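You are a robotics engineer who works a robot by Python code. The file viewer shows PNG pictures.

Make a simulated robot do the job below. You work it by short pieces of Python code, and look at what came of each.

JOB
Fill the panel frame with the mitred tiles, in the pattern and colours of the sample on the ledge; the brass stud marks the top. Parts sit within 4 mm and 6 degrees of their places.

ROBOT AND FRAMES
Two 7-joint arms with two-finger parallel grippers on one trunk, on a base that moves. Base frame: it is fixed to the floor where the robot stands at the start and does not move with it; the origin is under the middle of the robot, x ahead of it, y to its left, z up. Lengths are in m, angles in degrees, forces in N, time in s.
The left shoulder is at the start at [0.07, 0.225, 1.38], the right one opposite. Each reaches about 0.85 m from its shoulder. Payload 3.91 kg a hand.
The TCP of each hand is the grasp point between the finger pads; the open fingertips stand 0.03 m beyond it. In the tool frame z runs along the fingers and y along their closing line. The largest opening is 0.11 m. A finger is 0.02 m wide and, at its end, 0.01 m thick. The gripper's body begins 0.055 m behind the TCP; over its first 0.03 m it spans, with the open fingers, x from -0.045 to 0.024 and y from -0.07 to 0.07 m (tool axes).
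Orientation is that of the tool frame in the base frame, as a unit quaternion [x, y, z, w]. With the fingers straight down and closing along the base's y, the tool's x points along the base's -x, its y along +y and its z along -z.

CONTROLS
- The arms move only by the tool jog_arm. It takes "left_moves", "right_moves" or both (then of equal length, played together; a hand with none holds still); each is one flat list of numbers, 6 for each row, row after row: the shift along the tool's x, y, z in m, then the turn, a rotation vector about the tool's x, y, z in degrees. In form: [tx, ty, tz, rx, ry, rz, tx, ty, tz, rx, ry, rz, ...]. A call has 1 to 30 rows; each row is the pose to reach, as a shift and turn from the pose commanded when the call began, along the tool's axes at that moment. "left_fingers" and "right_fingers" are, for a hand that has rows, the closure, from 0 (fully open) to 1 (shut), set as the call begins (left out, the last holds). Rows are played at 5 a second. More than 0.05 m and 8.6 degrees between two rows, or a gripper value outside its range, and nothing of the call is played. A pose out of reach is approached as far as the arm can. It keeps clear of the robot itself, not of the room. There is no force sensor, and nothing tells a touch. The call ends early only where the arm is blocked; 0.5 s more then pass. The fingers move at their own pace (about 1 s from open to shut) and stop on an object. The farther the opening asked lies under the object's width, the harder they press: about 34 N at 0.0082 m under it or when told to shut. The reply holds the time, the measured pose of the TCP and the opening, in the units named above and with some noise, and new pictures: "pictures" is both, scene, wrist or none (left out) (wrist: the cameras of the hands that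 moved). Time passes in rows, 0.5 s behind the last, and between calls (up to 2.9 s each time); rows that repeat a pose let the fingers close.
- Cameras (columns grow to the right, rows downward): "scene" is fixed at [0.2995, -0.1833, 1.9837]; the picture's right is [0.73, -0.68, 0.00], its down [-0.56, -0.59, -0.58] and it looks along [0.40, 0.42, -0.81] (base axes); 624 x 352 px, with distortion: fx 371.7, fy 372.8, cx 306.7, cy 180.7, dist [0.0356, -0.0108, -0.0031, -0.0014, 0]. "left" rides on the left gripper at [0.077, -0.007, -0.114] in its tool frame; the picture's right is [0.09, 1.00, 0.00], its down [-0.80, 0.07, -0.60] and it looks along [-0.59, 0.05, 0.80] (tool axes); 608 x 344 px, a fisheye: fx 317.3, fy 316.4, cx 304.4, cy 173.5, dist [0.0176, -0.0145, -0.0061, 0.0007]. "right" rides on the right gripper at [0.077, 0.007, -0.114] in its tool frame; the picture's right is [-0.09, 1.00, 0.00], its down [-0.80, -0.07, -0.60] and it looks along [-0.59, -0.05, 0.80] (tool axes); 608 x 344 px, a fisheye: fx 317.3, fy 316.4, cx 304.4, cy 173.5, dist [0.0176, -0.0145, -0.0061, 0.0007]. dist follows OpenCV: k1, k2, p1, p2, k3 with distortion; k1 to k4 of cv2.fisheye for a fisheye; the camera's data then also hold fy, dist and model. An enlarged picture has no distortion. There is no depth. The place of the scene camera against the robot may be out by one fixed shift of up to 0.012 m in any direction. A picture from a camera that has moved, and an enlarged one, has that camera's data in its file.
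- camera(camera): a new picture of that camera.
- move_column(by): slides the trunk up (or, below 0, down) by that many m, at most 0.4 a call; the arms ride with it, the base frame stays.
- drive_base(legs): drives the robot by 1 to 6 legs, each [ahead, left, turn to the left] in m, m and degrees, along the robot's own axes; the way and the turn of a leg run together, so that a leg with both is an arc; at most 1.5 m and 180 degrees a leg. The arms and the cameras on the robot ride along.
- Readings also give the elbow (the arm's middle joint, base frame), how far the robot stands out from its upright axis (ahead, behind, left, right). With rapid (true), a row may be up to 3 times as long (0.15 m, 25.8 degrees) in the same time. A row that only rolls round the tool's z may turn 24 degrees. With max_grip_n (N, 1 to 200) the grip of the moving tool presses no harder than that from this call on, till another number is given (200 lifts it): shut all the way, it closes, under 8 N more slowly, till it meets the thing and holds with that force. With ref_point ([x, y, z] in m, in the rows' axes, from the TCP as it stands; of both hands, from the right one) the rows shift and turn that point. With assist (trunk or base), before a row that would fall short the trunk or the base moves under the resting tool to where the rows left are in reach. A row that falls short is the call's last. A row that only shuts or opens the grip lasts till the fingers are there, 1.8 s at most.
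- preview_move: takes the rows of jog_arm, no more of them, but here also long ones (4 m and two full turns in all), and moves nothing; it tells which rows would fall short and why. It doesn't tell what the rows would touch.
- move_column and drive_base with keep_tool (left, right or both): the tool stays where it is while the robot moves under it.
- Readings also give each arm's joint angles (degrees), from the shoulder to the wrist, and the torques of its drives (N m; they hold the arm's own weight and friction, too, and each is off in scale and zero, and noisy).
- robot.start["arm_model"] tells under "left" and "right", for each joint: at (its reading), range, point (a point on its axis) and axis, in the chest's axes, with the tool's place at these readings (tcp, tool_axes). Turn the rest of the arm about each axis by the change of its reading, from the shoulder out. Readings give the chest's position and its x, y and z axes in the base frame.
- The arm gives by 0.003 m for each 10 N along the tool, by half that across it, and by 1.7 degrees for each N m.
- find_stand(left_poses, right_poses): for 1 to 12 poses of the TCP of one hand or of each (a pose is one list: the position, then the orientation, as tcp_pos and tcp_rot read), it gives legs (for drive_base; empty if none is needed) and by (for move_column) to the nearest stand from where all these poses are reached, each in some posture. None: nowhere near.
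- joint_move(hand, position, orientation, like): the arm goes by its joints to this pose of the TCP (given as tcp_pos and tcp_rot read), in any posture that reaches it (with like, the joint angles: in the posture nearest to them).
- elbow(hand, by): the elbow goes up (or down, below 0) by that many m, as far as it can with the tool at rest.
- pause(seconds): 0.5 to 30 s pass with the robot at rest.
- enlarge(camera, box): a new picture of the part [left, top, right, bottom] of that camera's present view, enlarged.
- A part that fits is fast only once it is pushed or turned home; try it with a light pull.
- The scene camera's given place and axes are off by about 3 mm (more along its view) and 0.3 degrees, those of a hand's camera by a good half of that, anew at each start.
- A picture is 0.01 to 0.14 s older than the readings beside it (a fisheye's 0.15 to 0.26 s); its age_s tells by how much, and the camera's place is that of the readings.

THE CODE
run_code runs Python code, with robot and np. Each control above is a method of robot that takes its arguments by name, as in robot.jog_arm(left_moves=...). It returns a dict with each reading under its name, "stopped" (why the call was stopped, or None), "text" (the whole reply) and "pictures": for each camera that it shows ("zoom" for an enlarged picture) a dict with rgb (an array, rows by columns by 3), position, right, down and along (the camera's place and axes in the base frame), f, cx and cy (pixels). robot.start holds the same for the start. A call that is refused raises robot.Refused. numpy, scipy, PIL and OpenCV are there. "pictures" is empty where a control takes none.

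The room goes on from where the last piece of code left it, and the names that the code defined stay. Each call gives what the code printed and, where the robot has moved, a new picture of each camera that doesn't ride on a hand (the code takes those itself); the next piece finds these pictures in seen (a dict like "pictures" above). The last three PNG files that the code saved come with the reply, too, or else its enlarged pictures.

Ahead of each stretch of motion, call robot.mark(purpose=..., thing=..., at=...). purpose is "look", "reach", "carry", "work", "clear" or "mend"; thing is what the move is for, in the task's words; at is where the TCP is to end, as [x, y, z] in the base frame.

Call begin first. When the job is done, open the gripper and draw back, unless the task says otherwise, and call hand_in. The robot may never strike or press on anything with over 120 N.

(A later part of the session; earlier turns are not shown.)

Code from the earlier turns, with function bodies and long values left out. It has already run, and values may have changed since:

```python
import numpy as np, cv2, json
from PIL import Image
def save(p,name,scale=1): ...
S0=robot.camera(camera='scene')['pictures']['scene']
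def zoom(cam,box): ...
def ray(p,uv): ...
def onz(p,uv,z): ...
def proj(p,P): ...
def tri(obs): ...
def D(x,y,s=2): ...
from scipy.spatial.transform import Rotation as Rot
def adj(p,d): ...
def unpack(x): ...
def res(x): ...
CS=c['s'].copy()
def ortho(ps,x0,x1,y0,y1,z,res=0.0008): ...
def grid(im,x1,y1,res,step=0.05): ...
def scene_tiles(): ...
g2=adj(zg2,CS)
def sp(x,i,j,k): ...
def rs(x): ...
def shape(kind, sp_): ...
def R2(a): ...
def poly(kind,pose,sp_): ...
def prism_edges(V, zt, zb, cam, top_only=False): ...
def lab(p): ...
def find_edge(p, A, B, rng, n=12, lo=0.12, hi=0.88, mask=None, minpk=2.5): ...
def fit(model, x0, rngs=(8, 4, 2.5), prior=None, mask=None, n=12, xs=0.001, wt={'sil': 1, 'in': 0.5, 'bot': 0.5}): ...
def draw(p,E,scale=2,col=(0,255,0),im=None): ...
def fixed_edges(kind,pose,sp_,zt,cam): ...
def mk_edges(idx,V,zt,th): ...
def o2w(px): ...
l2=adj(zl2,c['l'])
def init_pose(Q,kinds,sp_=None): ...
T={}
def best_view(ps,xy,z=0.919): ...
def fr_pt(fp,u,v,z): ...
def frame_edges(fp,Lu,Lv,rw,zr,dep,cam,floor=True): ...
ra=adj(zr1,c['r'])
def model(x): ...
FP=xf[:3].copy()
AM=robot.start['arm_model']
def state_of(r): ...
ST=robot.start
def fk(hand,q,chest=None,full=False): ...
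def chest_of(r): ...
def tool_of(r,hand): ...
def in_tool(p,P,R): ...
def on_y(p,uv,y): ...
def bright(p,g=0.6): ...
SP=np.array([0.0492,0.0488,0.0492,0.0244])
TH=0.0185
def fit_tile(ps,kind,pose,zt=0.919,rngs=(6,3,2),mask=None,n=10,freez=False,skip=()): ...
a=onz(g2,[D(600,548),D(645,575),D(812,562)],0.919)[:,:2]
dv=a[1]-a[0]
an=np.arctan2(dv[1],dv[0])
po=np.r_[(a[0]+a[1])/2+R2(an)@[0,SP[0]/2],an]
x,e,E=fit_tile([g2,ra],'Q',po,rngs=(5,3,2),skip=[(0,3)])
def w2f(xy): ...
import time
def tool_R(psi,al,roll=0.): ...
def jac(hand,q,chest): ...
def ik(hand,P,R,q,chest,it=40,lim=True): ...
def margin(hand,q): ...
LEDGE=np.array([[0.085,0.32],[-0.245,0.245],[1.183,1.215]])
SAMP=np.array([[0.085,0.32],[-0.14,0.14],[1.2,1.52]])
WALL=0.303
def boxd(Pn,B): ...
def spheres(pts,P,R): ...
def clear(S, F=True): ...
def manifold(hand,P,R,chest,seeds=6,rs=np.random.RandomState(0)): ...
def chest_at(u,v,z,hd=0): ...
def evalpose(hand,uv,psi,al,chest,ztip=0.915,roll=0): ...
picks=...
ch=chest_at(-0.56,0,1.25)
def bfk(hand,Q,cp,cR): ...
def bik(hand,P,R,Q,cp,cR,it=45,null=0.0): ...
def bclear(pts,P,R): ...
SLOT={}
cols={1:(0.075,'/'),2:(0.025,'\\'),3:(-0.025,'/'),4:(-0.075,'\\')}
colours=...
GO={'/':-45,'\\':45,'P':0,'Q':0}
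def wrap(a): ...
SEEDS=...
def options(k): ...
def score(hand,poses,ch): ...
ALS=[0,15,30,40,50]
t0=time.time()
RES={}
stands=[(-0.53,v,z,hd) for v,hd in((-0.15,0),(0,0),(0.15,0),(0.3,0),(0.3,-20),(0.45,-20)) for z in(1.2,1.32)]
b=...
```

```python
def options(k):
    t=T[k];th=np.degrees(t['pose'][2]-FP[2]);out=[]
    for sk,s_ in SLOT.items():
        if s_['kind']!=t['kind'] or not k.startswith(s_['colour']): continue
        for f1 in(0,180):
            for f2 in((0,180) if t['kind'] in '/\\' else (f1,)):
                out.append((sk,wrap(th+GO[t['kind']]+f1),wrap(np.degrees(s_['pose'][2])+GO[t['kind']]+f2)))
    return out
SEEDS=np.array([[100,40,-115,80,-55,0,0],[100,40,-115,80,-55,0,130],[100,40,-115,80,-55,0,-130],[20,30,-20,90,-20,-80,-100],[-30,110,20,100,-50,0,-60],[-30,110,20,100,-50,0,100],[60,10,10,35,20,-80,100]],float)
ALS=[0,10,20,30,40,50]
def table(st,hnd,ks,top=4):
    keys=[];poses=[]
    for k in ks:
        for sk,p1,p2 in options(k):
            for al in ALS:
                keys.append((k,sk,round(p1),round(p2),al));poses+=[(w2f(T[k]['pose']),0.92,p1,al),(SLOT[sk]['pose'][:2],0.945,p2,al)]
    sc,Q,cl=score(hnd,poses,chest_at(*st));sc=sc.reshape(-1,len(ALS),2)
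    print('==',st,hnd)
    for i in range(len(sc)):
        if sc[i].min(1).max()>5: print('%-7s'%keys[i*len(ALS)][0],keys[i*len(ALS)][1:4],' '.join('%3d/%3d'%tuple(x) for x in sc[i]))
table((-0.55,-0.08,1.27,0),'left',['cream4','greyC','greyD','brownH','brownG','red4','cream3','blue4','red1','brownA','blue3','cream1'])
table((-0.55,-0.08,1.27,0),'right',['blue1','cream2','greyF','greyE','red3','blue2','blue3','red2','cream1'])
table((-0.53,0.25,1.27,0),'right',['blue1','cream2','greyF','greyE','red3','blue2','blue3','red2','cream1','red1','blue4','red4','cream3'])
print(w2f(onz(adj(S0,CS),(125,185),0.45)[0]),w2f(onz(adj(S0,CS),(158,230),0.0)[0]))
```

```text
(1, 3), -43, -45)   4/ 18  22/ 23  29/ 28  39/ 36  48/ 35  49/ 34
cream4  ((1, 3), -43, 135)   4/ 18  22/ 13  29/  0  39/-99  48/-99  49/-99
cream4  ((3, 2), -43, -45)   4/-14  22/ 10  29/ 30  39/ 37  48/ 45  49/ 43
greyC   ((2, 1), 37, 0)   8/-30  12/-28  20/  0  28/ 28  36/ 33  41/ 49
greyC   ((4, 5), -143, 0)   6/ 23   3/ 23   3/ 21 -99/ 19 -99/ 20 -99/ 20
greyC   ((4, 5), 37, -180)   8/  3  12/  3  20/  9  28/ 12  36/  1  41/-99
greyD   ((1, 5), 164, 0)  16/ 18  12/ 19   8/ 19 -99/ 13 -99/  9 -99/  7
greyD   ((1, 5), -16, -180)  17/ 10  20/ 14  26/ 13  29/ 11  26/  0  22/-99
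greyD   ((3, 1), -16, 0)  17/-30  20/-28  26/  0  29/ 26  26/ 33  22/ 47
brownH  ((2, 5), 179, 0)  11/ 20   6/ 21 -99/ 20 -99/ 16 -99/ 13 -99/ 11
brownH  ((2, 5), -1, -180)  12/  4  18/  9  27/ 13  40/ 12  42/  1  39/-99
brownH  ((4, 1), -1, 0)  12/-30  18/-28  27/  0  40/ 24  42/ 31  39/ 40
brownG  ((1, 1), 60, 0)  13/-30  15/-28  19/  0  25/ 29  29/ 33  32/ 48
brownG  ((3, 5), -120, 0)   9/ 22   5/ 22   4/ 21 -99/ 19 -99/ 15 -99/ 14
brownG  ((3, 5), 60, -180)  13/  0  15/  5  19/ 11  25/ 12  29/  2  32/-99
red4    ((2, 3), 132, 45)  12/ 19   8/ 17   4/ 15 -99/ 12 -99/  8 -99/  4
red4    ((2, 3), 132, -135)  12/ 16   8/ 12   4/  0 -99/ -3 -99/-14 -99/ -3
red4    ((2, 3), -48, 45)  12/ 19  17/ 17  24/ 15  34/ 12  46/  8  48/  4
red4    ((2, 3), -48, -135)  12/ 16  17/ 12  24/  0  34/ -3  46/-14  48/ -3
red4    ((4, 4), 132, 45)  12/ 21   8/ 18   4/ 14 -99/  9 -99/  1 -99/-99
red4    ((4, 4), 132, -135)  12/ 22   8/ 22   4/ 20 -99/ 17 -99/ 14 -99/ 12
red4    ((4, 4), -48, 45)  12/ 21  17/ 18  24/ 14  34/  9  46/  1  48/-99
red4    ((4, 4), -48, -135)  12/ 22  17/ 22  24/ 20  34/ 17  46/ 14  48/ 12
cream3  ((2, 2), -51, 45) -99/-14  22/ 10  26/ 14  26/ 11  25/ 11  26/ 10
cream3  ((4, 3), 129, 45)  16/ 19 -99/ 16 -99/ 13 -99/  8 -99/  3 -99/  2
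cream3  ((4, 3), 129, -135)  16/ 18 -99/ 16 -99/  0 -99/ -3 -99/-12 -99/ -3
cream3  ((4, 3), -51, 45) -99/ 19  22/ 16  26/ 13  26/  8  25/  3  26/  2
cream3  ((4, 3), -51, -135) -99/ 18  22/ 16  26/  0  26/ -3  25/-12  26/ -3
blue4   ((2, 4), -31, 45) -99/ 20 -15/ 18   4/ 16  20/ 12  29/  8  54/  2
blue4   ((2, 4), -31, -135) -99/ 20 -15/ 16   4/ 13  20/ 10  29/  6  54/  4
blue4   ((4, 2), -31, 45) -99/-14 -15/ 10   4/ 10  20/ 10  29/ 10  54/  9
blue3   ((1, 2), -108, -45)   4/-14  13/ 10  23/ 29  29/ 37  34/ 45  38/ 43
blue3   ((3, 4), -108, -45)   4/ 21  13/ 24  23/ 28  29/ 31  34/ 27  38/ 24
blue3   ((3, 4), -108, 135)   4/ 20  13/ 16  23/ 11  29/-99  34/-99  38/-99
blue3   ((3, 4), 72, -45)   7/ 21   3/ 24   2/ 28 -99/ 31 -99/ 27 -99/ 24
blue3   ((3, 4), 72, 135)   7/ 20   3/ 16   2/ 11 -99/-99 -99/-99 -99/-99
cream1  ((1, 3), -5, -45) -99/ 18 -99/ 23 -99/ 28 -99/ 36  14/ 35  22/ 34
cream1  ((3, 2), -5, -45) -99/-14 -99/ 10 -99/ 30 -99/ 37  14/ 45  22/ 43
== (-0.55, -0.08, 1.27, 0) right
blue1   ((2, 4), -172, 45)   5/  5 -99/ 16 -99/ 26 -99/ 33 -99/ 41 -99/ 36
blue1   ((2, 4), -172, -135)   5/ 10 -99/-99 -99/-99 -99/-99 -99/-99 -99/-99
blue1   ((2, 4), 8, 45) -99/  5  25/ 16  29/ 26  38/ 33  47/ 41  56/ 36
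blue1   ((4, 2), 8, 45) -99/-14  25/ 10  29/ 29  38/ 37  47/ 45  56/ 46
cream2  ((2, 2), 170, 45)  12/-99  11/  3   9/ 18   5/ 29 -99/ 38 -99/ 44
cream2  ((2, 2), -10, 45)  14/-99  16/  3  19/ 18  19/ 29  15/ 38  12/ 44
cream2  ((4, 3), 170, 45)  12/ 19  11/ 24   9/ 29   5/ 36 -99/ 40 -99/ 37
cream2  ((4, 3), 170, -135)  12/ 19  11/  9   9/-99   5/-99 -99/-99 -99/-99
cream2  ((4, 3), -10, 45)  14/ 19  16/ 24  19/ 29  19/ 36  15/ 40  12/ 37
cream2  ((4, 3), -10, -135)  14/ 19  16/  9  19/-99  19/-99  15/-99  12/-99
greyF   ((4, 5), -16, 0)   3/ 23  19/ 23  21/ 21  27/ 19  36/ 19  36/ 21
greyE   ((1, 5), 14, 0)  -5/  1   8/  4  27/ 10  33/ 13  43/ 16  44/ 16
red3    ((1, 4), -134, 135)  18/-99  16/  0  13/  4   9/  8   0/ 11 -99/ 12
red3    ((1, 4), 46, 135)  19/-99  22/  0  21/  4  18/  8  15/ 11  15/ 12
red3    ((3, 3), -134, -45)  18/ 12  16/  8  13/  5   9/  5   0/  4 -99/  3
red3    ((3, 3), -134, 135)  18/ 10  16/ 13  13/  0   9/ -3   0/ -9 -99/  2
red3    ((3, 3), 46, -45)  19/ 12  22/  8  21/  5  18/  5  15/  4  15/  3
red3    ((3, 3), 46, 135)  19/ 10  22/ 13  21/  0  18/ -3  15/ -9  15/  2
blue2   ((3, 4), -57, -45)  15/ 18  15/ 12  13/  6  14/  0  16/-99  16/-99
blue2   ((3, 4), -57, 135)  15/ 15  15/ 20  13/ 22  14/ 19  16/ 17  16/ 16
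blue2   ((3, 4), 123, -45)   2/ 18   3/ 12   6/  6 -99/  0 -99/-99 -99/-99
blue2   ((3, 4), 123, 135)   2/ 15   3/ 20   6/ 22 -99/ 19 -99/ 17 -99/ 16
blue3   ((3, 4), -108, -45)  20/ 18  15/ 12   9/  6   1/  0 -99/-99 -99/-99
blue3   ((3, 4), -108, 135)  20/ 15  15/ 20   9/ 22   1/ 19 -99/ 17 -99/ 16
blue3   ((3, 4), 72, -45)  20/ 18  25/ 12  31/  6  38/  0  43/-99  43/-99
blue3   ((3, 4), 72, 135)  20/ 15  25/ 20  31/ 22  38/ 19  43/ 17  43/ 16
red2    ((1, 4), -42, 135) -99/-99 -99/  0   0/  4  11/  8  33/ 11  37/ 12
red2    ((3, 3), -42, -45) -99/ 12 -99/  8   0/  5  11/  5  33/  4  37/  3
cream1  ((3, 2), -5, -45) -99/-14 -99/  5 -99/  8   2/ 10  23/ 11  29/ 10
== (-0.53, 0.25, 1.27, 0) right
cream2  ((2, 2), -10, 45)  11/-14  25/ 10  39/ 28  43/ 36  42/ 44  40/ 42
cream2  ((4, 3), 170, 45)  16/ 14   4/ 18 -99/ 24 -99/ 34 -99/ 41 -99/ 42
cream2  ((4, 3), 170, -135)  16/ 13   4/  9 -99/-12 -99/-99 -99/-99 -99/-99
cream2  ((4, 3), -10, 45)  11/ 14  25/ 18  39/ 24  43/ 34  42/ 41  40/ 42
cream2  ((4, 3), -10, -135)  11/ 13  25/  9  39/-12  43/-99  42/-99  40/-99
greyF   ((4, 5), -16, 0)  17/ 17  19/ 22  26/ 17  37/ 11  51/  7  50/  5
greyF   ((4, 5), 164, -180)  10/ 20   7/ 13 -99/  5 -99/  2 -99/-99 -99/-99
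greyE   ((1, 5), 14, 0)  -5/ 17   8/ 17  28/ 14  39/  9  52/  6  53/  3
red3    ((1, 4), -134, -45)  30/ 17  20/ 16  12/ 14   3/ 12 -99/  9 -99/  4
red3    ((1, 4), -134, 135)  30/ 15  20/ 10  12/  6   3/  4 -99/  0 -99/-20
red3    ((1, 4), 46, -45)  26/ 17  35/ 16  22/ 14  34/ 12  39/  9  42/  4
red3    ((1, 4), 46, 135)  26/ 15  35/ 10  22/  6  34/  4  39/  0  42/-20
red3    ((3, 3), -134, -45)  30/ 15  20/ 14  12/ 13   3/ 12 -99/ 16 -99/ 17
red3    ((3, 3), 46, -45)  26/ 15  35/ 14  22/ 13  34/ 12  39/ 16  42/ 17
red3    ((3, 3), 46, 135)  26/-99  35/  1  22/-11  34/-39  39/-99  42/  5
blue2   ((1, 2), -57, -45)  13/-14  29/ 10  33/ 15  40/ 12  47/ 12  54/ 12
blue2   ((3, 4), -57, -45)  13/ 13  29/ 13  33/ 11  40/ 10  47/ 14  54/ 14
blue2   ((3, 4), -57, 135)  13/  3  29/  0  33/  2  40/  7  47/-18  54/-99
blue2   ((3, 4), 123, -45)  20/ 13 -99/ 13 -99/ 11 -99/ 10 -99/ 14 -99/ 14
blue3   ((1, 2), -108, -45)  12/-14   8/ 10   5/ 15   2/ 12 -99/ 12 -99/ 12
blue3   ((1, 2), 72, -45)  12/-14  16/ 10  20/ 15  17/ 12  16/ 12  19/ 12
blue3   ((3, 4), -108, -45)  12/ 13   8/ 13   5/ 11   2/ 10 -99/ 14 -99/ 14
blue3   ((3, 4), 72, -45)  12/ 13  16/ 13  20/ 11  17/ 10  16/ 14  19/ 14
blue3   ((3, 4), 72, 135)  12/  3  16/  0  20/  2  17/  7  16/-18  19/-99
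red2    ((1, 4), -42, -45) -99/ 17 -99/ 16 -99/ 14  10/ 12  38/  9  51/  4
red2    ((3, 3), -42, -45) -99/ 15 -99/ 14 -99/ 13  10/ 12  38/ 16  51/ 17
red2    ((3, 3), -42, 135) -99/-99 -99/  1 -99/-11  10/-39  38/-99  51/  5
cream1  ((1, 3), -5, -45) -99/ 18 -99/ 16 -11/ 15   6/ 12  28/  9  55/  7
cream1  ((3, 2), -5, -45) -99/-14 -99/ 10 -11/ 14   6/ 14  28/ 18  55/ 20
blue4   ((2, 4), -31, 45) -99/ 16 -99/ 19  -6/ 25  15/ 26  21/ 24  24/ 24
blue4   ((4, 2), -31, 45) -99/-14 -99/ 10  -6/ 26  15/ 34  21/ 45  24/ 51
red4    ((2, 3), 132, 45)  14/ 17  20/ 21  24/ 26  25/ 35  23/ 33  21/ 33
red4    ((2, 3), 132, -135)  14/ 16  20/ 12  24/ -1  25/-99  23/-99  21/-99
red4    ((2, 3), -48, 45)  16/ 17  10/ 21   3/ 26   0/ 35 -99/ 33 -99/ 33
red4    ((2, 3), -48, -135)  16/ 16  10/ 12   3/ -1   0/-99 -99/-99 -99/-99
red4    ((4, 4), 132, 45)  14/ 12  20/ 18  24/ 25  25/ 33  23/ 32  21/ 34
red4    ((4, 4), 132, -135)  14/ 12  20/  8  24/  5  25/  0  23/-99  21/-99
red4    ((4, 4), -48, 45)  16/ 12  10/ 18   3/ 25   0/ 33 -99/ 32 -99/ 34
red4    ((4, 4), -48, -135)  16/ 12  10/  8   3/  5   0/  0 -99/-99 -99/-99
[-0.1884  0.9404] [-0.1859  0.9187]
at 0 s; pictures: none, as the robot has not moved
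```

```python
def best_at(st,hnd,ks):
    keys=[];poses=[];pidx={}
    def gi(p):
        ky=(round(p[0][0],4),round(p[0][1],4),p[1],round(p[2]),p[3])
        if ky not in pidx: pidx[ky]=len(poses);poses.append(p)
        return pidx[ky]
    for k in ks:
        for sk,p1,p2 in options(k):
            if abs(p2)>100 and k[-1] not in 'ABCDEFGH': continue
            for al in ALS: keys.append((k,sk,round(p1),round(p2),al,gi((w2f(T[k]['pose']),0.92,p1,al)),gi((SLOT[sk]['pose'][:2],0.945,p2,al))))
    sc,Q,cl=score(hnd,poses,chest_at(*st))
    return {ky[:5]:min(sc[ky[5]],sc[ky[6]]) for ky in keys}
t0=time.time();RES={}
stands=[(-0.54,v,z,hd) for v in(-0.35,-0.2,-0.05,0.1,0.25,0.4) for z in(1.22,1.34) for hd in(0,)]
for st in stands:
    for hnd in('left','right'): RES[(st,hnd)]=best_at(st,hnd,list(T))
print(time.time()-t0)
def show(stands):
  print(' '*7,*['%14s'%(s_[1:],) for s_ in stands])
  for k in T:
    for sk in sorted(set(o[0] for o in options(k))):
        row=[]
        for st in stands:
            b=max(((v,h_,ky) for h_ in('left','right') for ky,v in RES[(st,h_)].items() if ky[0]==k and ky[1]==sk),key=lambda z:z[0])
            row.append('%3d%s %4d a%02d'%(b[0],b[1][0],b[2][2],b[2][4]) if b[0]>0 else ' '*13)
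        print('%-6s%d%d'%(k,*sk),'|'.join(row))
show(stands[0::2]);show(stands[1::2])
```

```text
60.95616626739502
        (-0.35, 1.22, 0) (-0.2, 1.22, 0) (-0.05, 1.22, 0) (0.1, 1.22, 0) (0.25, 1.22, 0) (0.4, 1.22, 0)
red1  23              |             |  8l  -65 a40|             |             | 29r  -65 a50
red1  44              |             |  4l  -65 a30|             |             | 29r  -65 a50
cream113  47l   -5 a50| 35l   -5 a50| 20l   -5 a50| 10r   -5 a30| 11r   -5 a30| 18r   -5 a50
cream132  48l   -5 a50| 38l   -5 a50| 20l   -5 a50| 11r   -5 a30| 16r   -5 a50| 31r   -5 a50
red2  14  32l  -42 a50| 26l  -42 a50|             | 12r  -42 a30| 12r  -42 a30|             
red2  33  32l  -42 a50| 29l  -42 a50|  4r  -42 a20| 12r  -42 a30| 12r  -42 a50|             
blue1 24  17l    8 a40| 27r    8 a50| 32r    8 a40| 26r    8 a20|             |             
blue1 42  16l    8 a50| 42r    8 a50| 43r    8 a40| 41r    8 a40|             |             
blue2 12  44l  -57 a50| 36l  -57 a50|  6l  -57 a50| 12r  -57 a20| 14r  -57 a20| 20r  -57 a50
blue2 34  32l  -57 a50| 21l  -57 a40| 12r  -57 a00| 13r  -57 a30| 11r  -57 a00| 21r  -57 a40
cream222  21l  -10 a40| 12l  -10 a30| 20r  -10 a20| 28r  -10 a30| 40r  -10 a40| 45r  -10 a50
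cream243  12l  -10 a50| 17r  -10 a20| 20r  -10 a20| 28r  -10 a30| 38r  -10 a40| 43r  -10 a50
red3  14  22l -134 a10| 27l -134 a30| 19l -134 a40| 20r -134 a00| 16r -134 a00| 16r   46 a50
red3  33  17l -134 a20| 29l -134 a30| 22l -134 a50| 18r -134 a00| 12r -134 a00| 28r   46 a50
blue3 12  25l -108 a30| 36l -108 a50| 37l -108 a50| 12r   72 a20| 14r   72 a20| 10r   72 a10
blue3 34  25l -108 a20| 24l -108 a30| 27l -108 a30| 17r   72 a10| 11r -108 a00| 12r   72 a10
blue4 24              | 10l  -31 a30| 13l  -31 a30|  3l  -31 a20| 21r  -31 a50| 36r  -31 a50
blue4 42              | 11l  -31 a30|  4l  -31 a20|             | 24r  -31 a50| 36r  -31 a50
cream322              |             | 13l  -51 a20|  6l  -51 a30|             | 15r  -51 a40
cream343              |             | 15l  -51 a00|             |             | 15r  -51 a40
cream413  41l  -43 a50| 36l  -43 a40| 32l  -43 a30| 37l  -43 a40| 36l  -43 a50| 15r  -43 a50
cream432  41l  -43 a50| 41l  -43 a40| 43l  -43 a40| 38l  -43 a50| 15l  -43 a50| 15r  -43 a50
greyE 15  20l   14 a20| 12l   14 a20| 10r   14 a50| 22r   14 a20| 13r   14 a20| 14r   14 a20
greyE 31              |             |             |             |             |             
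greyF 21              |             |             |             |             |             
greyF 45  18l  -16 a10| 15l  -16 a20| 19r  -16 a30| 15r  -16 a10| 14r  -16 a10| 30r  -16 a20
greyC 21  46l   37 a50| 41l   37 a50| 31l   37 a50| 30r   37 a50| 41r   37 a50| 39r   37 a50
greyC 45   9l   37 a10| 13l   37 a20| 11l   37 a30| 10r   37 a30| 12r   37 a10| 12r   37 a10
brownA11              |             | 23l   66 a50| 29l   66 a50|             | 21r   66 a50
brownA35              |             |             |  1l   66 a50|             |             
greyD 15  16l  164 a00| 12l  164 a00| 14l  164 a00| 17l  164 a00| 12r  -16 a10| 15r  -16 a00
greyD 31  43l  -16 a50| 28l  -16 a40| 23l  -16 a30| 18l  -16 a50| 17r  -16 a50| 17r  -16 a40
red4  23  10l  132 a10| 14l  132 a00| 17l  -48 a10| 10l  132 a00| 25r  132 a30| 20r  132 a20
red4  44  10l  132 a00| 18l  132 a00| 19l  -48 a10|  6r  132 a50| 25r  132 a30| 22r  132 a10
brownH25   5l   -1 a20| 10l  179 a00| 16l  179 a00| 10l  179 a00|  7r   -1 a30| 21r   -1 a00
brownH41  41l   -1 a50| 43l   -1 a50| 31l   -1 a50| 11l   -1 a50| 19r   -1 a50| 24r   -1 a50
brownG11  49l   60 a50| 40l   60 a50| 23l   60 a50| 15r   60 a50| 42r   60 a50| 43r   60 a50
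brownG35              | 12l   60 a10| 12l   60 a30|  7l -120 a50|  6r   60 a20| 18r -120 a00
brownB25              |             |             |             |             |             
brownB41              |             |             |             |             |             
        (-0.35, 1.34, 0) (-0.2, 1.34, 0) (-0.05, 1.34, 0) (0.1, 1.34, 0) (0.25, 1.34, 0) (0.4, 1.34, 0)
red1  23              |             |             |             |             |             
red1  44              |             |             |             |             |             
cream113  49l   -5 a50| 39l   -5 a50|  9l   -5 a50| 11r   -5 a40| 17r   -5 a40| 20r   -5 a50
cream132  51l   -5 a50| 39l   -5 a50| 17r   -5 a40| 18r   -5 a40| 29r   -5 a50| 20r   -5 a50
red2  14  31l  -42 a50| 22l  -42 a50|  5r  -42 a40|  5r  -42 a40| 13r  -42 a40|             
red2  33  31l  -42 a50| 22l  -42 a50| 11r  -42 a40| 14r  -42 a40| 24r  -42 a50|             
blue1 24  19l    8 a50| 28r    8 a50| 42r    8 a40| 32r    8 a40|             |             
blue1 42  19l    8 a50| 40r    8 a50| 51r    8 a40| 43r    8 a50|             |             
blue2 12  49l  -57 a50| 32l  -57 a50|             | 17r  -57 a30| 21r  -57 a40| 28r  -57 a50
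blue2 34  42l  -57 a50| 31l  -57 a50| 19r  -57 a00| 20r  -57 a00| 23r  -57 a40| 28r  -57 a50
cream222  36l  -10 a40| 24l  -10 a40| 27r  -10 a30| 37r  -10 a30| 50r  -10 a50| 45r  -10 a50
cream243  25l  -10 a40| 25r  -10 a30| 30r  -10 a20| 37r  -10 a30| 50r  -10 a50| 45r  -10 a50
red3  14  18l   46 a10| 26l -134 a20| 14l -134 a50| 18r   46 a10| 18r   46 a10| 29r   46 a40
red3  33  18l   46 a10| 26l -134 a20| 18r -134 a00| 18r   46 a10| 25r   46 a40| 39r   46 a50
blue3 12  23l -108 a20| 32l -108 a30| 30l -108 a50| 17r   72 a30| 21r   72 a40| 23r -108 a30
blue3 34  23l -108 a20| 32l -108 a30| 30l -108 a50| 20r   72 a00| 21r   72 a40| 23r -108 a30
blue4 24              | 18l  -31 a40| 10l  -31 a30|  8l  -31 a30| 17r  -31 a50| 42r  -31 a50
blue4 42              | 19l  -31 a40| 17l  -31 a40|             | 17r  -31 a50| 42r  -31 a50
cream322              |             | 17l  -51 a30|  7l  -51 a30|             | 11r  -51 a30
cream343              |             | 19l  129 a00|             |             | 11r  -51 a30
cream413  38l  -43 a40| 45l  -43 a50| 43l  -43 a30| 46l  -43 a40| 35l  -43 a50| 28r  -43 a50
cream432  38l  -43 a40| 49l  -43 a40| 51l  -43 a40| 40l  -43 a50| 21r  -43 a30| 28r  -43 a50
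greyE 15  30l   14 a20| 21l   14 a20| 23r   14 a40| 26r   14 a50| 22r   14 a20| 24r   14 a20
greyE 31              |             |             |             |             |             
greyF 21              |             |  3r  164 a30|             |             |             
greyF 45  22l  -16 a20| 23r  -16 a40| 26r  -16 a50| 22r  -16 a20| 24r  -16 a20| 33r  -16 a30
greyC 21  49l   37 a50| 49l   37 a50| 46l   37 a50| 28l   37 a50| 49r   37 a50| 49r   37 a50
greyC 45  11l   37 a20| 16l -143 a10| 12l   37 a30| 12l -143 a30|  9r   37 a20| 10r -143 a10
brownA11              |             |             |             |             |             
brownA35              |             |             |             |             |             
greyD 15  16l  -16 a00| 17l  164 a00| 19l  164 a00| 19l  164 a00| 15r  -16 a00| 15r  164 a00
greyD 31  48l  -16 a50| 38l  -16 a50| 30l  -16 a40| 24r  -16 a40| 30r  -16 a40| 31r  -16 a40
red4  23  26l  132 a30| 21l  -48 a40| 19l  -48 a00| 12l  -48 a30| 20r  132 a30| 19r  132 a10
red4  44  21l  132 a30| 19l  -48 a00| 19l  -48 a00|             | 20r  132 a30| 19r  132 a10
brownH25              | 19l  179 a10| 18l  179 a00| 17l  179 a00| 10r   -1 a30| 13r   -1 a00
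brownH41              | 47l   -1 a50| 36l   -1 a50|  7l   -1 a50| 18r   -1 a50| 38r   -1 a50
brownG11  41l   60 a50| 49l   60 a50| 35l   60 a50| 22l   60 a40| 38r   60 a50| 49r   60 a50
brownG35              | 19l -120 a00| 15l -120 a00|  8l -120 a20| 11r   60 a20| 15r   60 a00
brownB25              |             |             |             |             |             
brownB41              |             |             |             |             |
at 0 s; pictures: none, as the robot has not moved
```

```python
sa=adj(S0,CS)
for uv in[(56,286),(140,219)]: print('floor/wall',w2f(onz(sa,uv,0)[0]))
for z in(1.2,1.3,1.4,1.5,1.6,1.7):
    print(z,[w2f(onz(sa,uv,z)[0]) for uv in[(0,50),(108,0)]])
za=zoom('scene',[0,0,200,112]);zb=zoom('scene',[40,180,300,350])
save(za,'a.png',2);save(zb,'b.png',2)
```

```text
floor/wall [-0.7417  1.0613]
floor/wall [-0.208   1.0636]
1.2 [array([-0.2443,  1.0471]), array([0.1673, 1.0484])]
1.3 [array([-0.2683,  0.8562]), array([0.0906, 0.8573])]
1.4 [array([-0.2924,  0.6652]), array([0.014 , 0.6662])]
1.5 [array([-0.3164,  0.4743]), array([-0.0627,  0.4751])]
1.6 [array([-0.3405,  0.2833]), array([-0.1394,  0.284 ])]
1.7 [array([-0.3645,  0.0924]), array([-0.216 ,  0.0929])]
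at 0 s; pictures: a.png, b.png
```

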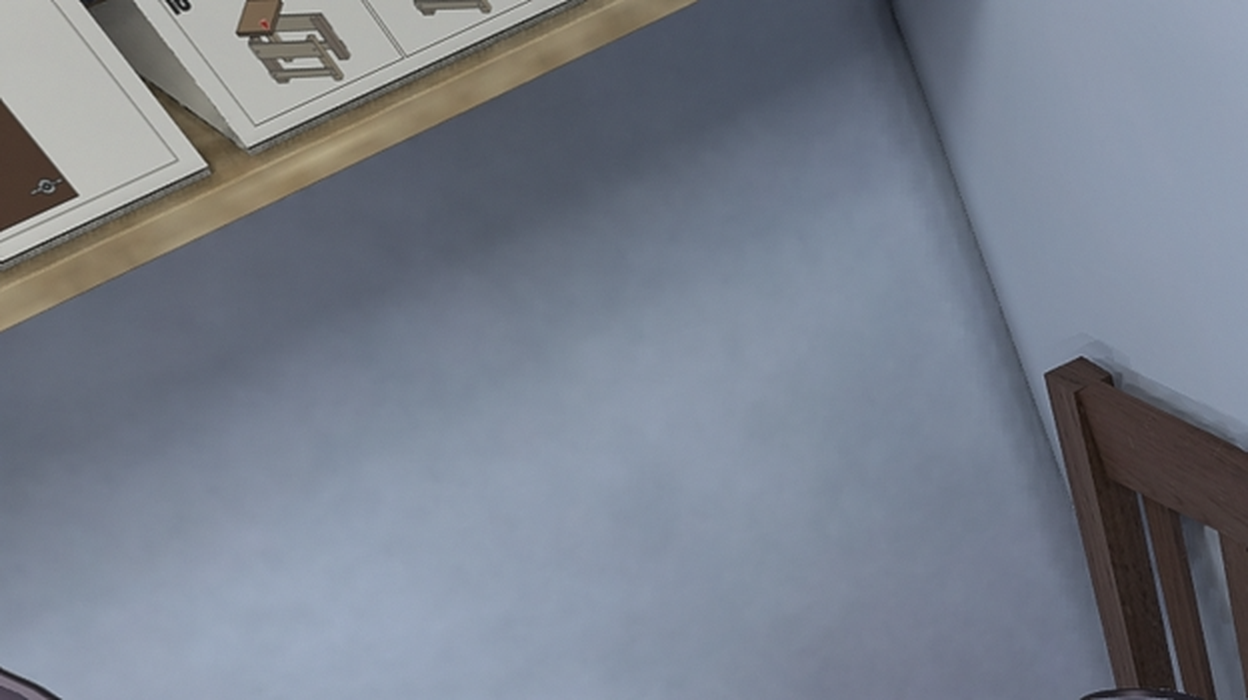

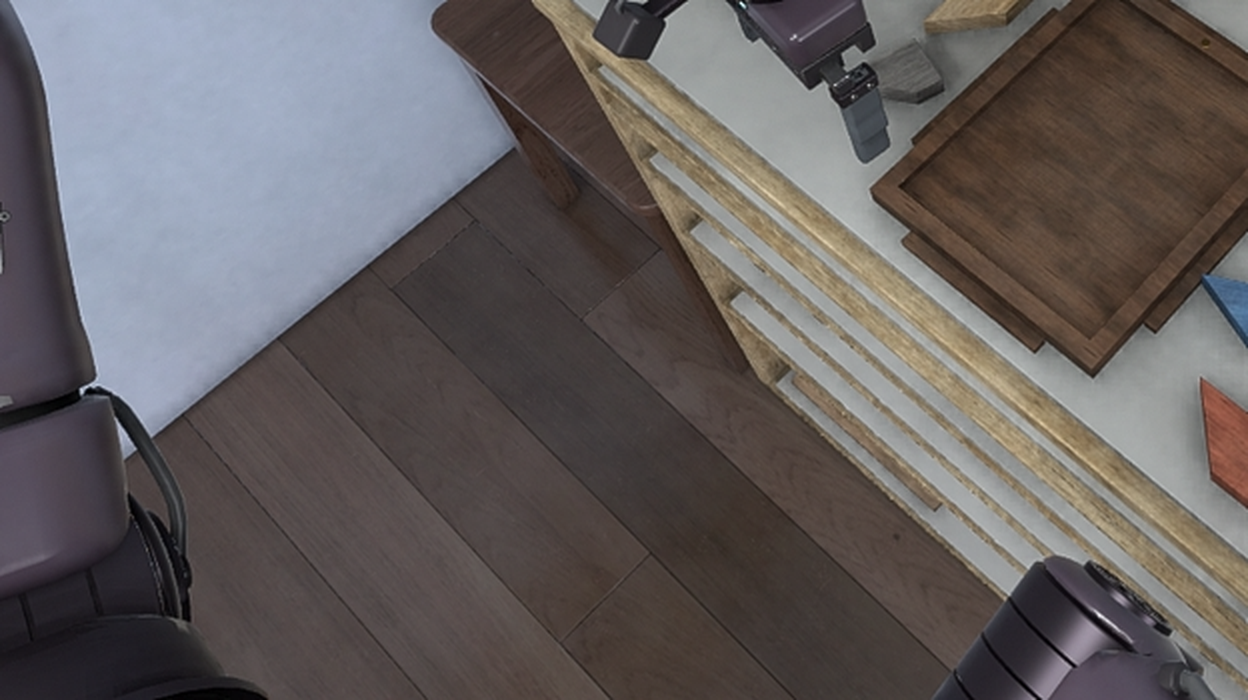

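```python
plan1=[('greyF','right',(4,5)),('red4','left',(4,4)),('cream2','right',(4,3)),('blue1','right',(4,2)),('brownH','left',(4,1)),
('brownG','left',(3,5)),('blue3','left',(3,4)),('red2','left',(3,3)),('cream1','left',(3,2)),('greyD','left',(3,1)),
('greyE','left',(1,5)),('greyE','right',(1,5)),('red3','left',(1,4)),('cream4','left',(1,3)),('blue2','left',(1,2)),('greyC','left',(2,1))]
def table2(st,plan):
    print('==',st)
    for k,hnd,sk in plan:
        for s2,p1,p2 in options(k):
            if s2!=sk: continue
            poses=[]
            for al in ALS: poses+=[(w2f(T[k]['pose']),0.92,p1,al),(SLOT[sk]['pose'][:2],0.945,p2,al)]
            sc,Q,cl=score(hnd,poses,chest_at(*st));sc=sc.reshape(-1,2);i=int(sc.min(1).argmax())
            if sc.min(1).max()>8: print('%-7s'%k,hnd[0],sk,'%4d %4d'%(p1,p2),' '.join('%3d/%3d'%tuple(x) for x in sc),np.round(Q[2*i]),np.round(Q[2*i+1]))
np.set_printoptions(linewidth=220)
table2((-0.555,-0.2,1.33,0),plan1)
table2((-0.555,-0.2,1.38,0),plan1)
```

```text
eam2  r (4, 3)  -10   45  20/-99  21/  6  23/ 19  26/ 29  26/ 37  24/ 43 [  -1.   25.  -21.  117.  -32.  -81. -108.] [ 77.   6. -97.  74. -49. -20. -75.]
blue1   r (4, 2)    7   45 -99/-99   8/  0  30/ 12  41/ 24  51/ 33  56/ 39 [ 65.  37. -91.  70. -16. -26. -86.] [ 66.  16. -93.  78. -21. -24. -97.]
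brownH  l (4, 1)   -1    0  25/-30  27/-28  37/  0  50/ 30  55/ 33  48/ 49 [ 54.  86. -98.  74.   4.  13. -89.] [ 66.  36. -92.  87. -23. -48. -71.]
brownG  l (3, 5) -119    0  21/ 19 -99/ 20 -99/ 22 -99/ 19 -99/ 15 -99/ 14 [ 55.  30.  19.  23.  -4. -84.  29.] [ 100.   38. -121.  104.  -64.    2.  -26.]
brownG  l (3, 5)   60 -180 -99/ 15  29/ 15  41/ 13  46/ 11  50/-99  53/-99 [  48.   33.   13.   32.  -27.  -77. -126.] [  99.   35. -120.   98.  -69.   13.  152.]
blue3   l (3, 4) -107  -45  22/ 20  28/ 24  30/ 32  31/ 35  30/ 34  30/ 32 [  85.   22. -112.   72.  -47.   27. -140.] [ 75.  62. -97. 109. -42. -11. -96.]
blue3   l (3, 4) -107  135  22/ 19  28/ 15  30/ 10  31/  1  30/-99  30/-99 [  93.    2. -121.   70.  -62.   13. -127.] [  99.   34. -120.   93.  -64.    6.  103.]
blue3   l (3, 4)   72  -45  20/ 20  15/ 24   8/ 32   3/ 35   1/ 34 -99/ 32 [  93.    6. -119.   71.  -63.   12.   50.] [  98.   31. -121.   89.  -64.    8.  -77.]
blue3   l (3, 4)   72  135  20/ 19  15/ 15   8/ 10   3/  1   1/-99 -99/-99 [  93.    6. -119.   71.  -63.   12.   50.] [  99.   34. -120.   93.  -64.    6.  103.]
red2    l (3, 3)  -41  -45 -99/ 19 -99/ 25 -99/ 32 -99/ 42 -99/ 42  17/ 42 [  70.   -5. -105.   26.  -17.    8.  -93.] [  20.   55.  -36.  101.  -38.   -9. -127.]
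cream1  l (3, 2)   -5  -45 -99/-14 -99/ 10 -99/ 33   0/ 40  15/ 52  37/ 51 [ 66.  14. -89.  48. -19. -28. -84.] [  66.   59.  -93.   92.  -18.    2. -109.]
greyD   l (3, 1)  -16    0  18/-30  25/-28  35/  0  43/ 30  41/ 33  39/ 49 [ -22.   66.   -3.  104.  -20.  -10. -118.] [ 66.  43. -92.  89. -20. -44. -74.]
greyE   l (1, 5)   14    0  -5/ 16   8/ 20  20/ 24  27/ 18  34/ 15  37/ 14 [  84.   -1. -111.   50.  -63.  -10.  -22.] [  81.   70. -102.  119.  -59.  -27.  -48.]
red3    l (1, 4) -134  -45  23/ 18  27/ 23  25/ 31  23/ 39  20/ 37  18/ 39 [  94.   10. -121.   84.  -49.   24. -146.] [  86.   65. -105.  101.  -52.   -2. -101.]
red3    l (1, 4) -134  135  23/ 17  27/ 13  25/  8  23/  1  20/-99  18/-99 [  96.    0. -120.   88.  -60.    7. -137.] [  98.   48. -119.   92.  -66.    5.   88.]
red3    l (1, 4)   45  -45  22/ 18  17/ 23  11/ 31   4/ 39   1/ 37 -99/ 39 [  94.    3. -119.   86.  -62.    6.   39.] [  98.   44. -120.   89.  -66.    6.  -91.]
red3    l (1, 4)   45  135  22/ 17  17/ 13  11/  8   4/  1   1/-99 -99/-99 [  94.    3. -119.   86.  -62.    6.   39.] [  98.   48. -119.   92.  -66.    5.   88.]
cream4  l (1, 3)  -42  -45   4/ 18  18/ 24  34/ 32  42/ 42  49/ 47  51/ 47 [  71.   65.  -98.   72.  -30.   22. -118.] [  71.   71.  -95.   96.  -30.    6. -112.]
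cream4  l (1, 3)  -42  135   4/ 18  18/ 12  34/-12  42/-99  49/-99  51/-99 [ 35.   5.  29.  65. -30. -96. 140.] [  98.   28. -128.   68.  -71.   18.   84.]
cream4  l (1, 3)  137  -45  13/ 18   0/ 24   4/ 32  10/ 42 -99/ 47 -99/ 47 [  34.   10.   12.   64.    9. -100.  -67.] [  96.   36. -121.   74.  -65.   12.  -95.]
cream4  l (1, 3)  137  135  13/ 18   0/ 12   4/-12  10/-99 -99/-99 -99/-99 [  34.   10.   12.   64.    9. -100.  -67.] [  97.   40. -120.   78.  -66.   10.   84.]
blue2   l (1, 2)  -56  -45 -99/-14 -99/ 10   2/ 32  15/ 40  25/ 51  31/ 52 [  64.    8.  -94.   68.  -21.  -14. -106.] [  66.   66.  -94.   86.  -19.   15. -113.]
greyC   l (2, 1)   37    0   8/-30  12/-28  38/  0  46/ 30  56/ 33  60/ 49 [ 19.  51. -31.  83. -10. -54. -98.] [ 65.  50. -92.  90. -18. -39. -77.]
== (-0.555, -0.2, 1.38, 0)
greyF   r (4, 5)  -16    0  16/  6  22/ 10  29/ 17  37/ 24  43/ 27  45/ 25 [ 37.  22. -65.  83. -10. -71. -92.] [ 40.   5. -86.  90. -11. -85. -83.]
red4    l (4, 4)  131   45  22/ 22  18/ 19  17/ 17  17/ 17  12/ 16  13/ 13 [  80.   58. -112.   54.  -61.   13.   43.] [  90.   24. -118.   82.  -62.    4.   14.]
red4    l (4, 4)  131 -135  22/ 14  18/ 10  17/  8  17/  6  12/  2  13/  0 [  80.   58. -112.   54.  -61.   13.   43.] [  97.   20. -129.   87.  -54.    8. -158.]
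red4    l (4, 4)  -48   45  24/ 22  31/ 19  35/ 17  36/ 17  40/ 16  44/ 13 [  82.   55. -116.   54.  -60.   15. -134.] [  90.   24. -118.   82.  -62.    4.   14.]
red4    l (4, 4)  -48 -135  24/ 14  31/ 10  35/  8  36/  6  40/  2  44/  0 [  82.   55. -116.   54.  -60.   15. -134.] [  97.   20. -129.   87.  -54.    8. -158.]
cream2  r (4, 3)  169   45  16/-99  16/  5  15/ 18  12/ 28 -99/ 35 -99/ 41 [  86.   23. -120.   70.  -69.   24.  148.] [ 75.  -5. -99.  55. -56. -13. -79.]
cream2  r (4, 3)  -10   45  22/-99  24/  5  32/ 18  33/ 28  32/ 35  33/ 41 [  40.   47. -103.  110.   46.  -67. -116.] [  58.   18.  -95.   82.  -13.  -29. -103.]
blue1   r (4, 2)    7   45 -99/-99 -99/-99  20/ 10  39/ 22  51/ 31  55/ 36 [ 60.  33. -91.  62. -10. -23. -89.] [  60.   14.  -94.   71.  -15.  -21. -103.]
brownH  l (4, 1)   -1    0  26/-30  35/-28  43/  0  49/ 30  50/ 33  60/ 49 [  -5.   70.  -22.   66.  -12.   14. -112.] [ 61.  34. -94.  81. -13. -46. -77.]
brownG  l (3, 5)   60 -180 -99/ 17  17/ 16  37/ 14  50/ 12  57/-99  58/-99 [  52.   31.   11.   19.  -12.  -68. -139.] [  90.   34. -118.   93.  -67.    7.  148.]
blue3   l (3, 4) -107  -45  22/ 21  29/ 27  31/ 36  29/ 40  28/ 39  28/ 39 [  82.   14. -114.   66.  -51.   19. -141.] [  78.   51. -105.   99.  -47.  -11.  -92.]
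blue3   l (3, 4) -107  135  22/ 21  29/ 16  31/ 10  29/  1  28/-99  28/-99 [  85.    1. -120.   63.  -61.    9. -132.] [  90.   34. -117.   88.  -63.    1.   99.]
blue3   l (3, 4)   72  -45  21/ 21  16/ 27  13/ 36  11/ 40   8/ 39   7/ 39 [  84.    4. -117.   63.  -63.    7.   45.] [  90.   30. -118.   84.  -62.    3.  -80.]
blue3   l (3, 4)   72  135  21/ 21  16/ 16  13/ 10  11/  1   8/-99   7/-99 [  84.    4. -117.   63.  -63.    7.   45.] [  90.   34. -117.   88.  -63.    1.   99.]
cream1  l (3, 2)   -5  -45 -99/-14 -99/ 10 -99/ 34 -99/ 40  16/ 52  31/ 52 [ 61.   8. -89.  36. -13. -23. -89.] [  60.   55.  -94.   86.  -13.    3. -112.]
greyD   l (3, 1)  -16    0  22/-30  30/-28  42/  0  49/ 30  47/ 33  46/ 49 [ -12.   66.  -21.   97.  -11.   -7. -120.] [ 60.  40. -93.  83. -11. -42. -80.]
greyE   l (1, 5)   14    0  -5/ 20   8/ 25  21/ 29  28/ 25  32/ 21  34/ 22 [ 63.   5. -83.  54. -54. -48. -46.] [ -15.   41.   -2.  118.  -50.  -55. -104.]
red3    l (1, 4) -134  -45  23/ 21  25/ 27  22/ 37  20/ 44  18/ 43  15/ 44 [  88.    4. -121.   81.  -53.   11. -146.] [  84.   54. -109.   91.  -56.   -2.  -99.]
red3    l (1, 4) -134  135  23/ 20  25/ 15  22/  9  20/  2  18/-99  15/-99 [  87.    0. -119.   81.  -60.    1. -142.] [  89.   47. -116.   87.  -63.    1.   85.]
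red3    l (1, 4)   45  -45  21/ 21  16/ 27  13/ 37  11/ 44   8/ 43   4/ 44 [  85.    3. -117.   80.  -62.    0.   34.] [  89.   43. -117.   84.  -63.    2.  -94.]
red3    l (1, 4)   45  135  21/ 20  16/ 15  13/  9  11/  2   8/-99   4/-99 [  85.    3. -117.   80.  -62.    0.   34.] [  89.   47. -116.   87.  -63.    1.   85.]
cream4  l (1, 3)  -42  -45   4/ 21  24/ 28  39/ 37  46/ 46  48/ 51  50/ 51 [  58.   62.  -97.   64.   -9.   30. -117.] [  58.   69.  -96.   90.  -10.   13. -116.]
cream4  l (1, 3)  -42  135   4/ 20  24/ 12  39/  0  46/ -3  48/-99  50/-99 [ 34.   3.  22.  59.  21. -88.  96.] [  90.   27. -124.   62.  -69.   14.   82.]
cream4  l (1, 3)  137  -45  13/ 21   0/ 28   4/ 37 -99/ 46 -99/ 51 -99/ 51 [ 37.  14.  17.  50. -44. -89. -21.] [  88.   35. -118.   69.  -63.    9.  -98.]
cream4  l (1, 3)  137  135  13/ 20   0/ 12   4/  0 -99/ -3 -99/-99 -99/-99 [ 37.  14.  17.  50. -44. -89. -21.] [  88.   39. -117.   73.  -63.    7.   81.]
blue2   l (1, 2)  -56  -45 -99/-14 -99/ 10 -99/ 34  12/ 40  22/ 50  28/ 52 [  52.    5.  -83.   59.  -20.  -13. -122.] [  61.   62.  -95.   79.  -13.   16. -115.]
greyC   l (2, 1)   37    0   4/-30  12/-28  38/  0  52/ 30  63/ 33  66/ 49 [ 22.  49. -40.  75.  -3. -49. -98.] [ 60.  46. -93.  83. -10. -37. -82.]
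at 0 s; pictures: none, as the robot has not moved
```

```python
ALS=[0,10,20,30,38,45]
ks=['greyF','red4','cream2','blue1','brownH','brownG','blue3','red2','cream1','greyD','greyE','red3','cream4','blue2']
tgt={'greyF':[(4,5)],'red4':[(4,4)],'cream2':[(4,3)],'blue1':[(4,2)],'brownH':[(4,1)],'brownG':[(3,5)],'greyD':[(3,1)],'greyE':[(1,5)]}
print(' '*24,*['%-8s'%k for k in ks])
for st in [(-0.55,v,z,hd) for v in(-0.22,-0.27,-0.32) for z in(1.3,1.36) for hd in(-8,0,8)]:
    R_={h_:best_at(st,h_,ks) for h_ in('left','right')};row=[]
    for k in ks:
        b=max(((v,h_,ky) for h_ in R_ for ky,v in R_[h_].items() if ky[0]==k and ky[1] in tgt.get(k,[ky[1]])),key=lambda z:z[0])
        row.append('%3d%s a%02d'%(b[0],b[1][0],b[2][4]))
    print('%-24s'%(st,),*row)
```

```text
greyF    red4     cream2   blue1    brownH   brownG   blue3    red2     cream1   greyD    greyE    red3     cream4   blue2   
(-0.55, -0.22, 1.3, -8)   17l a10  17l a00  27r a45  22r a45  39l a45  14l a00  33l a30   9l a45  38l a45  33l a45  16l a20  27l a20  44l a38  45l a45
(-0.55, -0.22, 1.3, 0)    20l a20  17l a10  23r a30  34r a45  39l a45  17l a00  32l a30   8l a45  37l a45  38l a45  20l a20  26l a20  48l a45  33l a45
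(-0.55, -0.22, 1.3, 8)    20l a30  20l a00  17r a20  46r a45  39l a45  14l a20  30l a30 -99l a00  23l a45  39l a45  20l a30  24l a20  48l a45  21l a45
(-0.55, -0.22, 1.36, -8)  22l a20  20l a00  25r a45  20r a45  39l a45  18l a00  32l a20   7l a45  35l a45  39l a45  22l a20  26l a10  49l a38  42l a45
(-0.55, -0.22, 1.36, 0)   24r a45  21l a00  30r a38  32r a45  39l a45  15l a10  31l a20  11l a45  34l a45  39l a45  23l a30  26l a10  49l a45  31l a45
(-0.55, -0.22, 1.36, 8)   25l a38  21l a00  27r a20  43r a45  39l a45  14l a20  28l a20 -99l a00  14l a45  39l a45  24l a38  21l a20  47l a45  18l a45
(-0.55, -0.27, 1.3, -8)   15l a10  14l a10  18r a45  16l a45  39l a45  13l a10  29l a30  10l a45  39l a45  39l a45  19l a20  25l a10  46l a38  51l a45
(-0.55, -0.27, 1.3, 0)    20l a20  18l a00  24r a45  25r a45  39l a45  11l a20  29l a30   8l a45  37l a45  39l a45  23l a20  22l a10  47l a45  42l a45
(-0.55, -0.27, 1.3, 8)    20l a30  18l a10  20r a30  36r a45  39l a45  12l a20  28l a20  11l a45  30l a45  39l a45  23l a30  24l a10  44l a45  30l a45
(-0.55, -0.27, 1.36, -8)  21l a10  19l a00  21l a38  10r a45  39l a45  11l a20  30l a20  10l a30  36l a45  39l a45  26l a20  24l a10  48l a45  50l a45
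(-0.55, -0.27, 1.36, 0)   26l a20  20l a00  27r a45  22r a45  39l a45  13l a20  28l a20  10l a45  34l a45  39l a45  27l a20  23l a10  46l a45  39l a45
(-0.55, -0.27, 1.36, 8)   27l a30  21l a00  29r a45  34r a45  39l a45   9l a30  27l a20 -99l a00  22l a45  39l a45  29l a30  21l a10  43l a45  27l a45
(-0.55, -0.32, 1.3, -8)   19l a10  15l a38  18l a45  21l a45  39l a45  11l a20  27l a20  11l a30  40l a45  39l a45  22l a20  22l a10  46l a45  49l a45
(-0.55, -0.32, 1.3, 0)    20l a20  16l a00  19r a45  14r a45  39l a45   5l a30  27l a20   9l a45  38l a45  39l a45  25l a20  21l a10  43l a45  49l a45
(-0.55, -0.32, 1.3, 8)    22l a20  18l a00  22r a38  27r a45  34l a45   5l a30  26l a20  14l a45  35l a45  39l a45  27l a30  21l a10  40l a45  38l a45
(-0.55, -0.32, 1.36, -8)  22l a10  23l a38  25l a38  22l a45  27l a45   6l a30  25l a10  13l a30  36l a45  39l a45  29l a20  18l a00  46l a45  49l a45
(-0.55, -0.32, 1.36, 0)   26l a20  22l a30  26l a38  12r a45  23l a45   7l a30  26l a10  10l a45  35l a45  39l a45  31l a20  19l a00  41l a45  47l a45
(-0.55, -0.32, 1.36, 8)   27l a20  20l a00  28l a45  25r a45   5l a45 -99l a00  26l a10 -99l a00  24l a45  39l a45  32l a30  20l a00  33l a20  35l a45
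at 0 s; pictures: none, as the robot has not moved
```

```python
def f2w(uv): return FP[:2]+R2(FP[2])@np.array(uv)[:2]
LAST=ST
def upd(r):
    global LAST
    LAST=r
    if r.get('stopped'): print('STOPPED:',r['stopped'])
    return r
def brief(r,hands=('left','right')):
    print('t',r['t'],'base',r['robot x, y, heading'],'chest',r['chest position'],'out',r['stands out'])
    for h_ in hands: print(h_,r[h_+'_tcp_pos'],r[h_+'_tcp_rot'],'w',r[h_+'_grip_width'],'q',r[h_+'_joint angles'])
goal=f2w((-0.555,-0.24));print(goal)
dth=np.degrees(FP[2]);dv=R2(-np.radians(dth/2))@goal;print(dv,goal)
robot.mark(purpose='reach',thing='grey tile',at=[*T['greyF']['pose'][:2],0.94])
r=upd(robot.drive_base(legs=[[float(goal[0]),float(goal[1]),float(dth)]]));brief(r)
r=upd(robot.move_column(by=-0.05));brief(r)
print(w2f(r['robot x, y, heading'][:2]))
```

```text
[0.1552 0.0098]
[ 0.1555 -0.0005] [0.1552 0.0098]
t 2.3 base [0.156, 0.0191, 7.4] chest [0.1621, 0.0224, 1.3799] out [0.539, 0.265, 0.517, 0.374]
left [0.5903, 0.4356, 1.2032] [-0.065, 0.998, -0.002, -0.002] w 0.1097 q [-34.2, 133.9, 26.3, 100.5, -66.3, 31.3, 130.2]
right [0.5311, 0.0167, 1.117] [-0.067, 0.998, 0.0, -0.001] w 0.11 q [120.6, 18.9, -120.6, 120.7, -58.8, 15.1, -171.8]
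t 3.5 base [0.1559, 0.0191, 7.4] chest [0.1607, 0.0221, 1.3281] out [0.537, 0.265, 0.516, 0.375]
left [0.5894, 0.4353, 1.1537] [-0.065, 0.998, -0.002, -0.001] w 0.1097 q [-34.3, 134.0, 26.3, 100.3, -66.3, 31.4, 130.2]
right [0.5314, 0.0167, 1.067] [-0.066, 0.998, 0.0, -0.001] w 0.11 q [120.6, 18.9, -120.7, 120.6, -58.8, 15.1, -171.9]
[-0.5531 -0.2308]
at 4 s; pictures: scene
```

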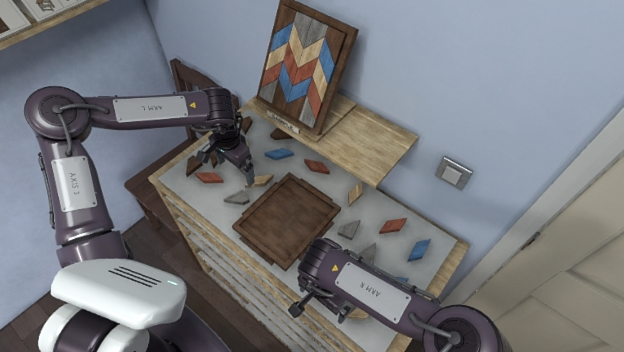

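```python
ST1=LAST
zb=zoom('scene',[150,270,290,352]);save(bright(zb),'a.png',2)
L1=robot.camera(camera='left')['pictures']['left'];R1=robot.camera(camera='right')['pictures']['right']
save(L1,'b.png',2);save(R1,'c.png',2)
for hnd,p in(('left',L1),('right',R1)):
    q=in_tool(p,*tool_of(ST1,hnd));print(hnd,[q[k] for k in('position','right','down','along')])
```

```text
left [array([ 0.0765, -0.0077, -0.1139]), array([ 0.0895,  0.996 , -0.0022]), array([-0.8006,  0.0705, -0.5951]), array([-0.5925,  0.055 ,  0.8037])]
right [array([ 0.0768,  0.0077, -0.116 ]), array([-0.0887,  0.996 ,  0.0023]), array([-0.8006, -0.07  , -0.5951]), array([-0.5926, -0.0546,  0.8036])]
at 4 s; pictures: a.png, b.png, c.png
```

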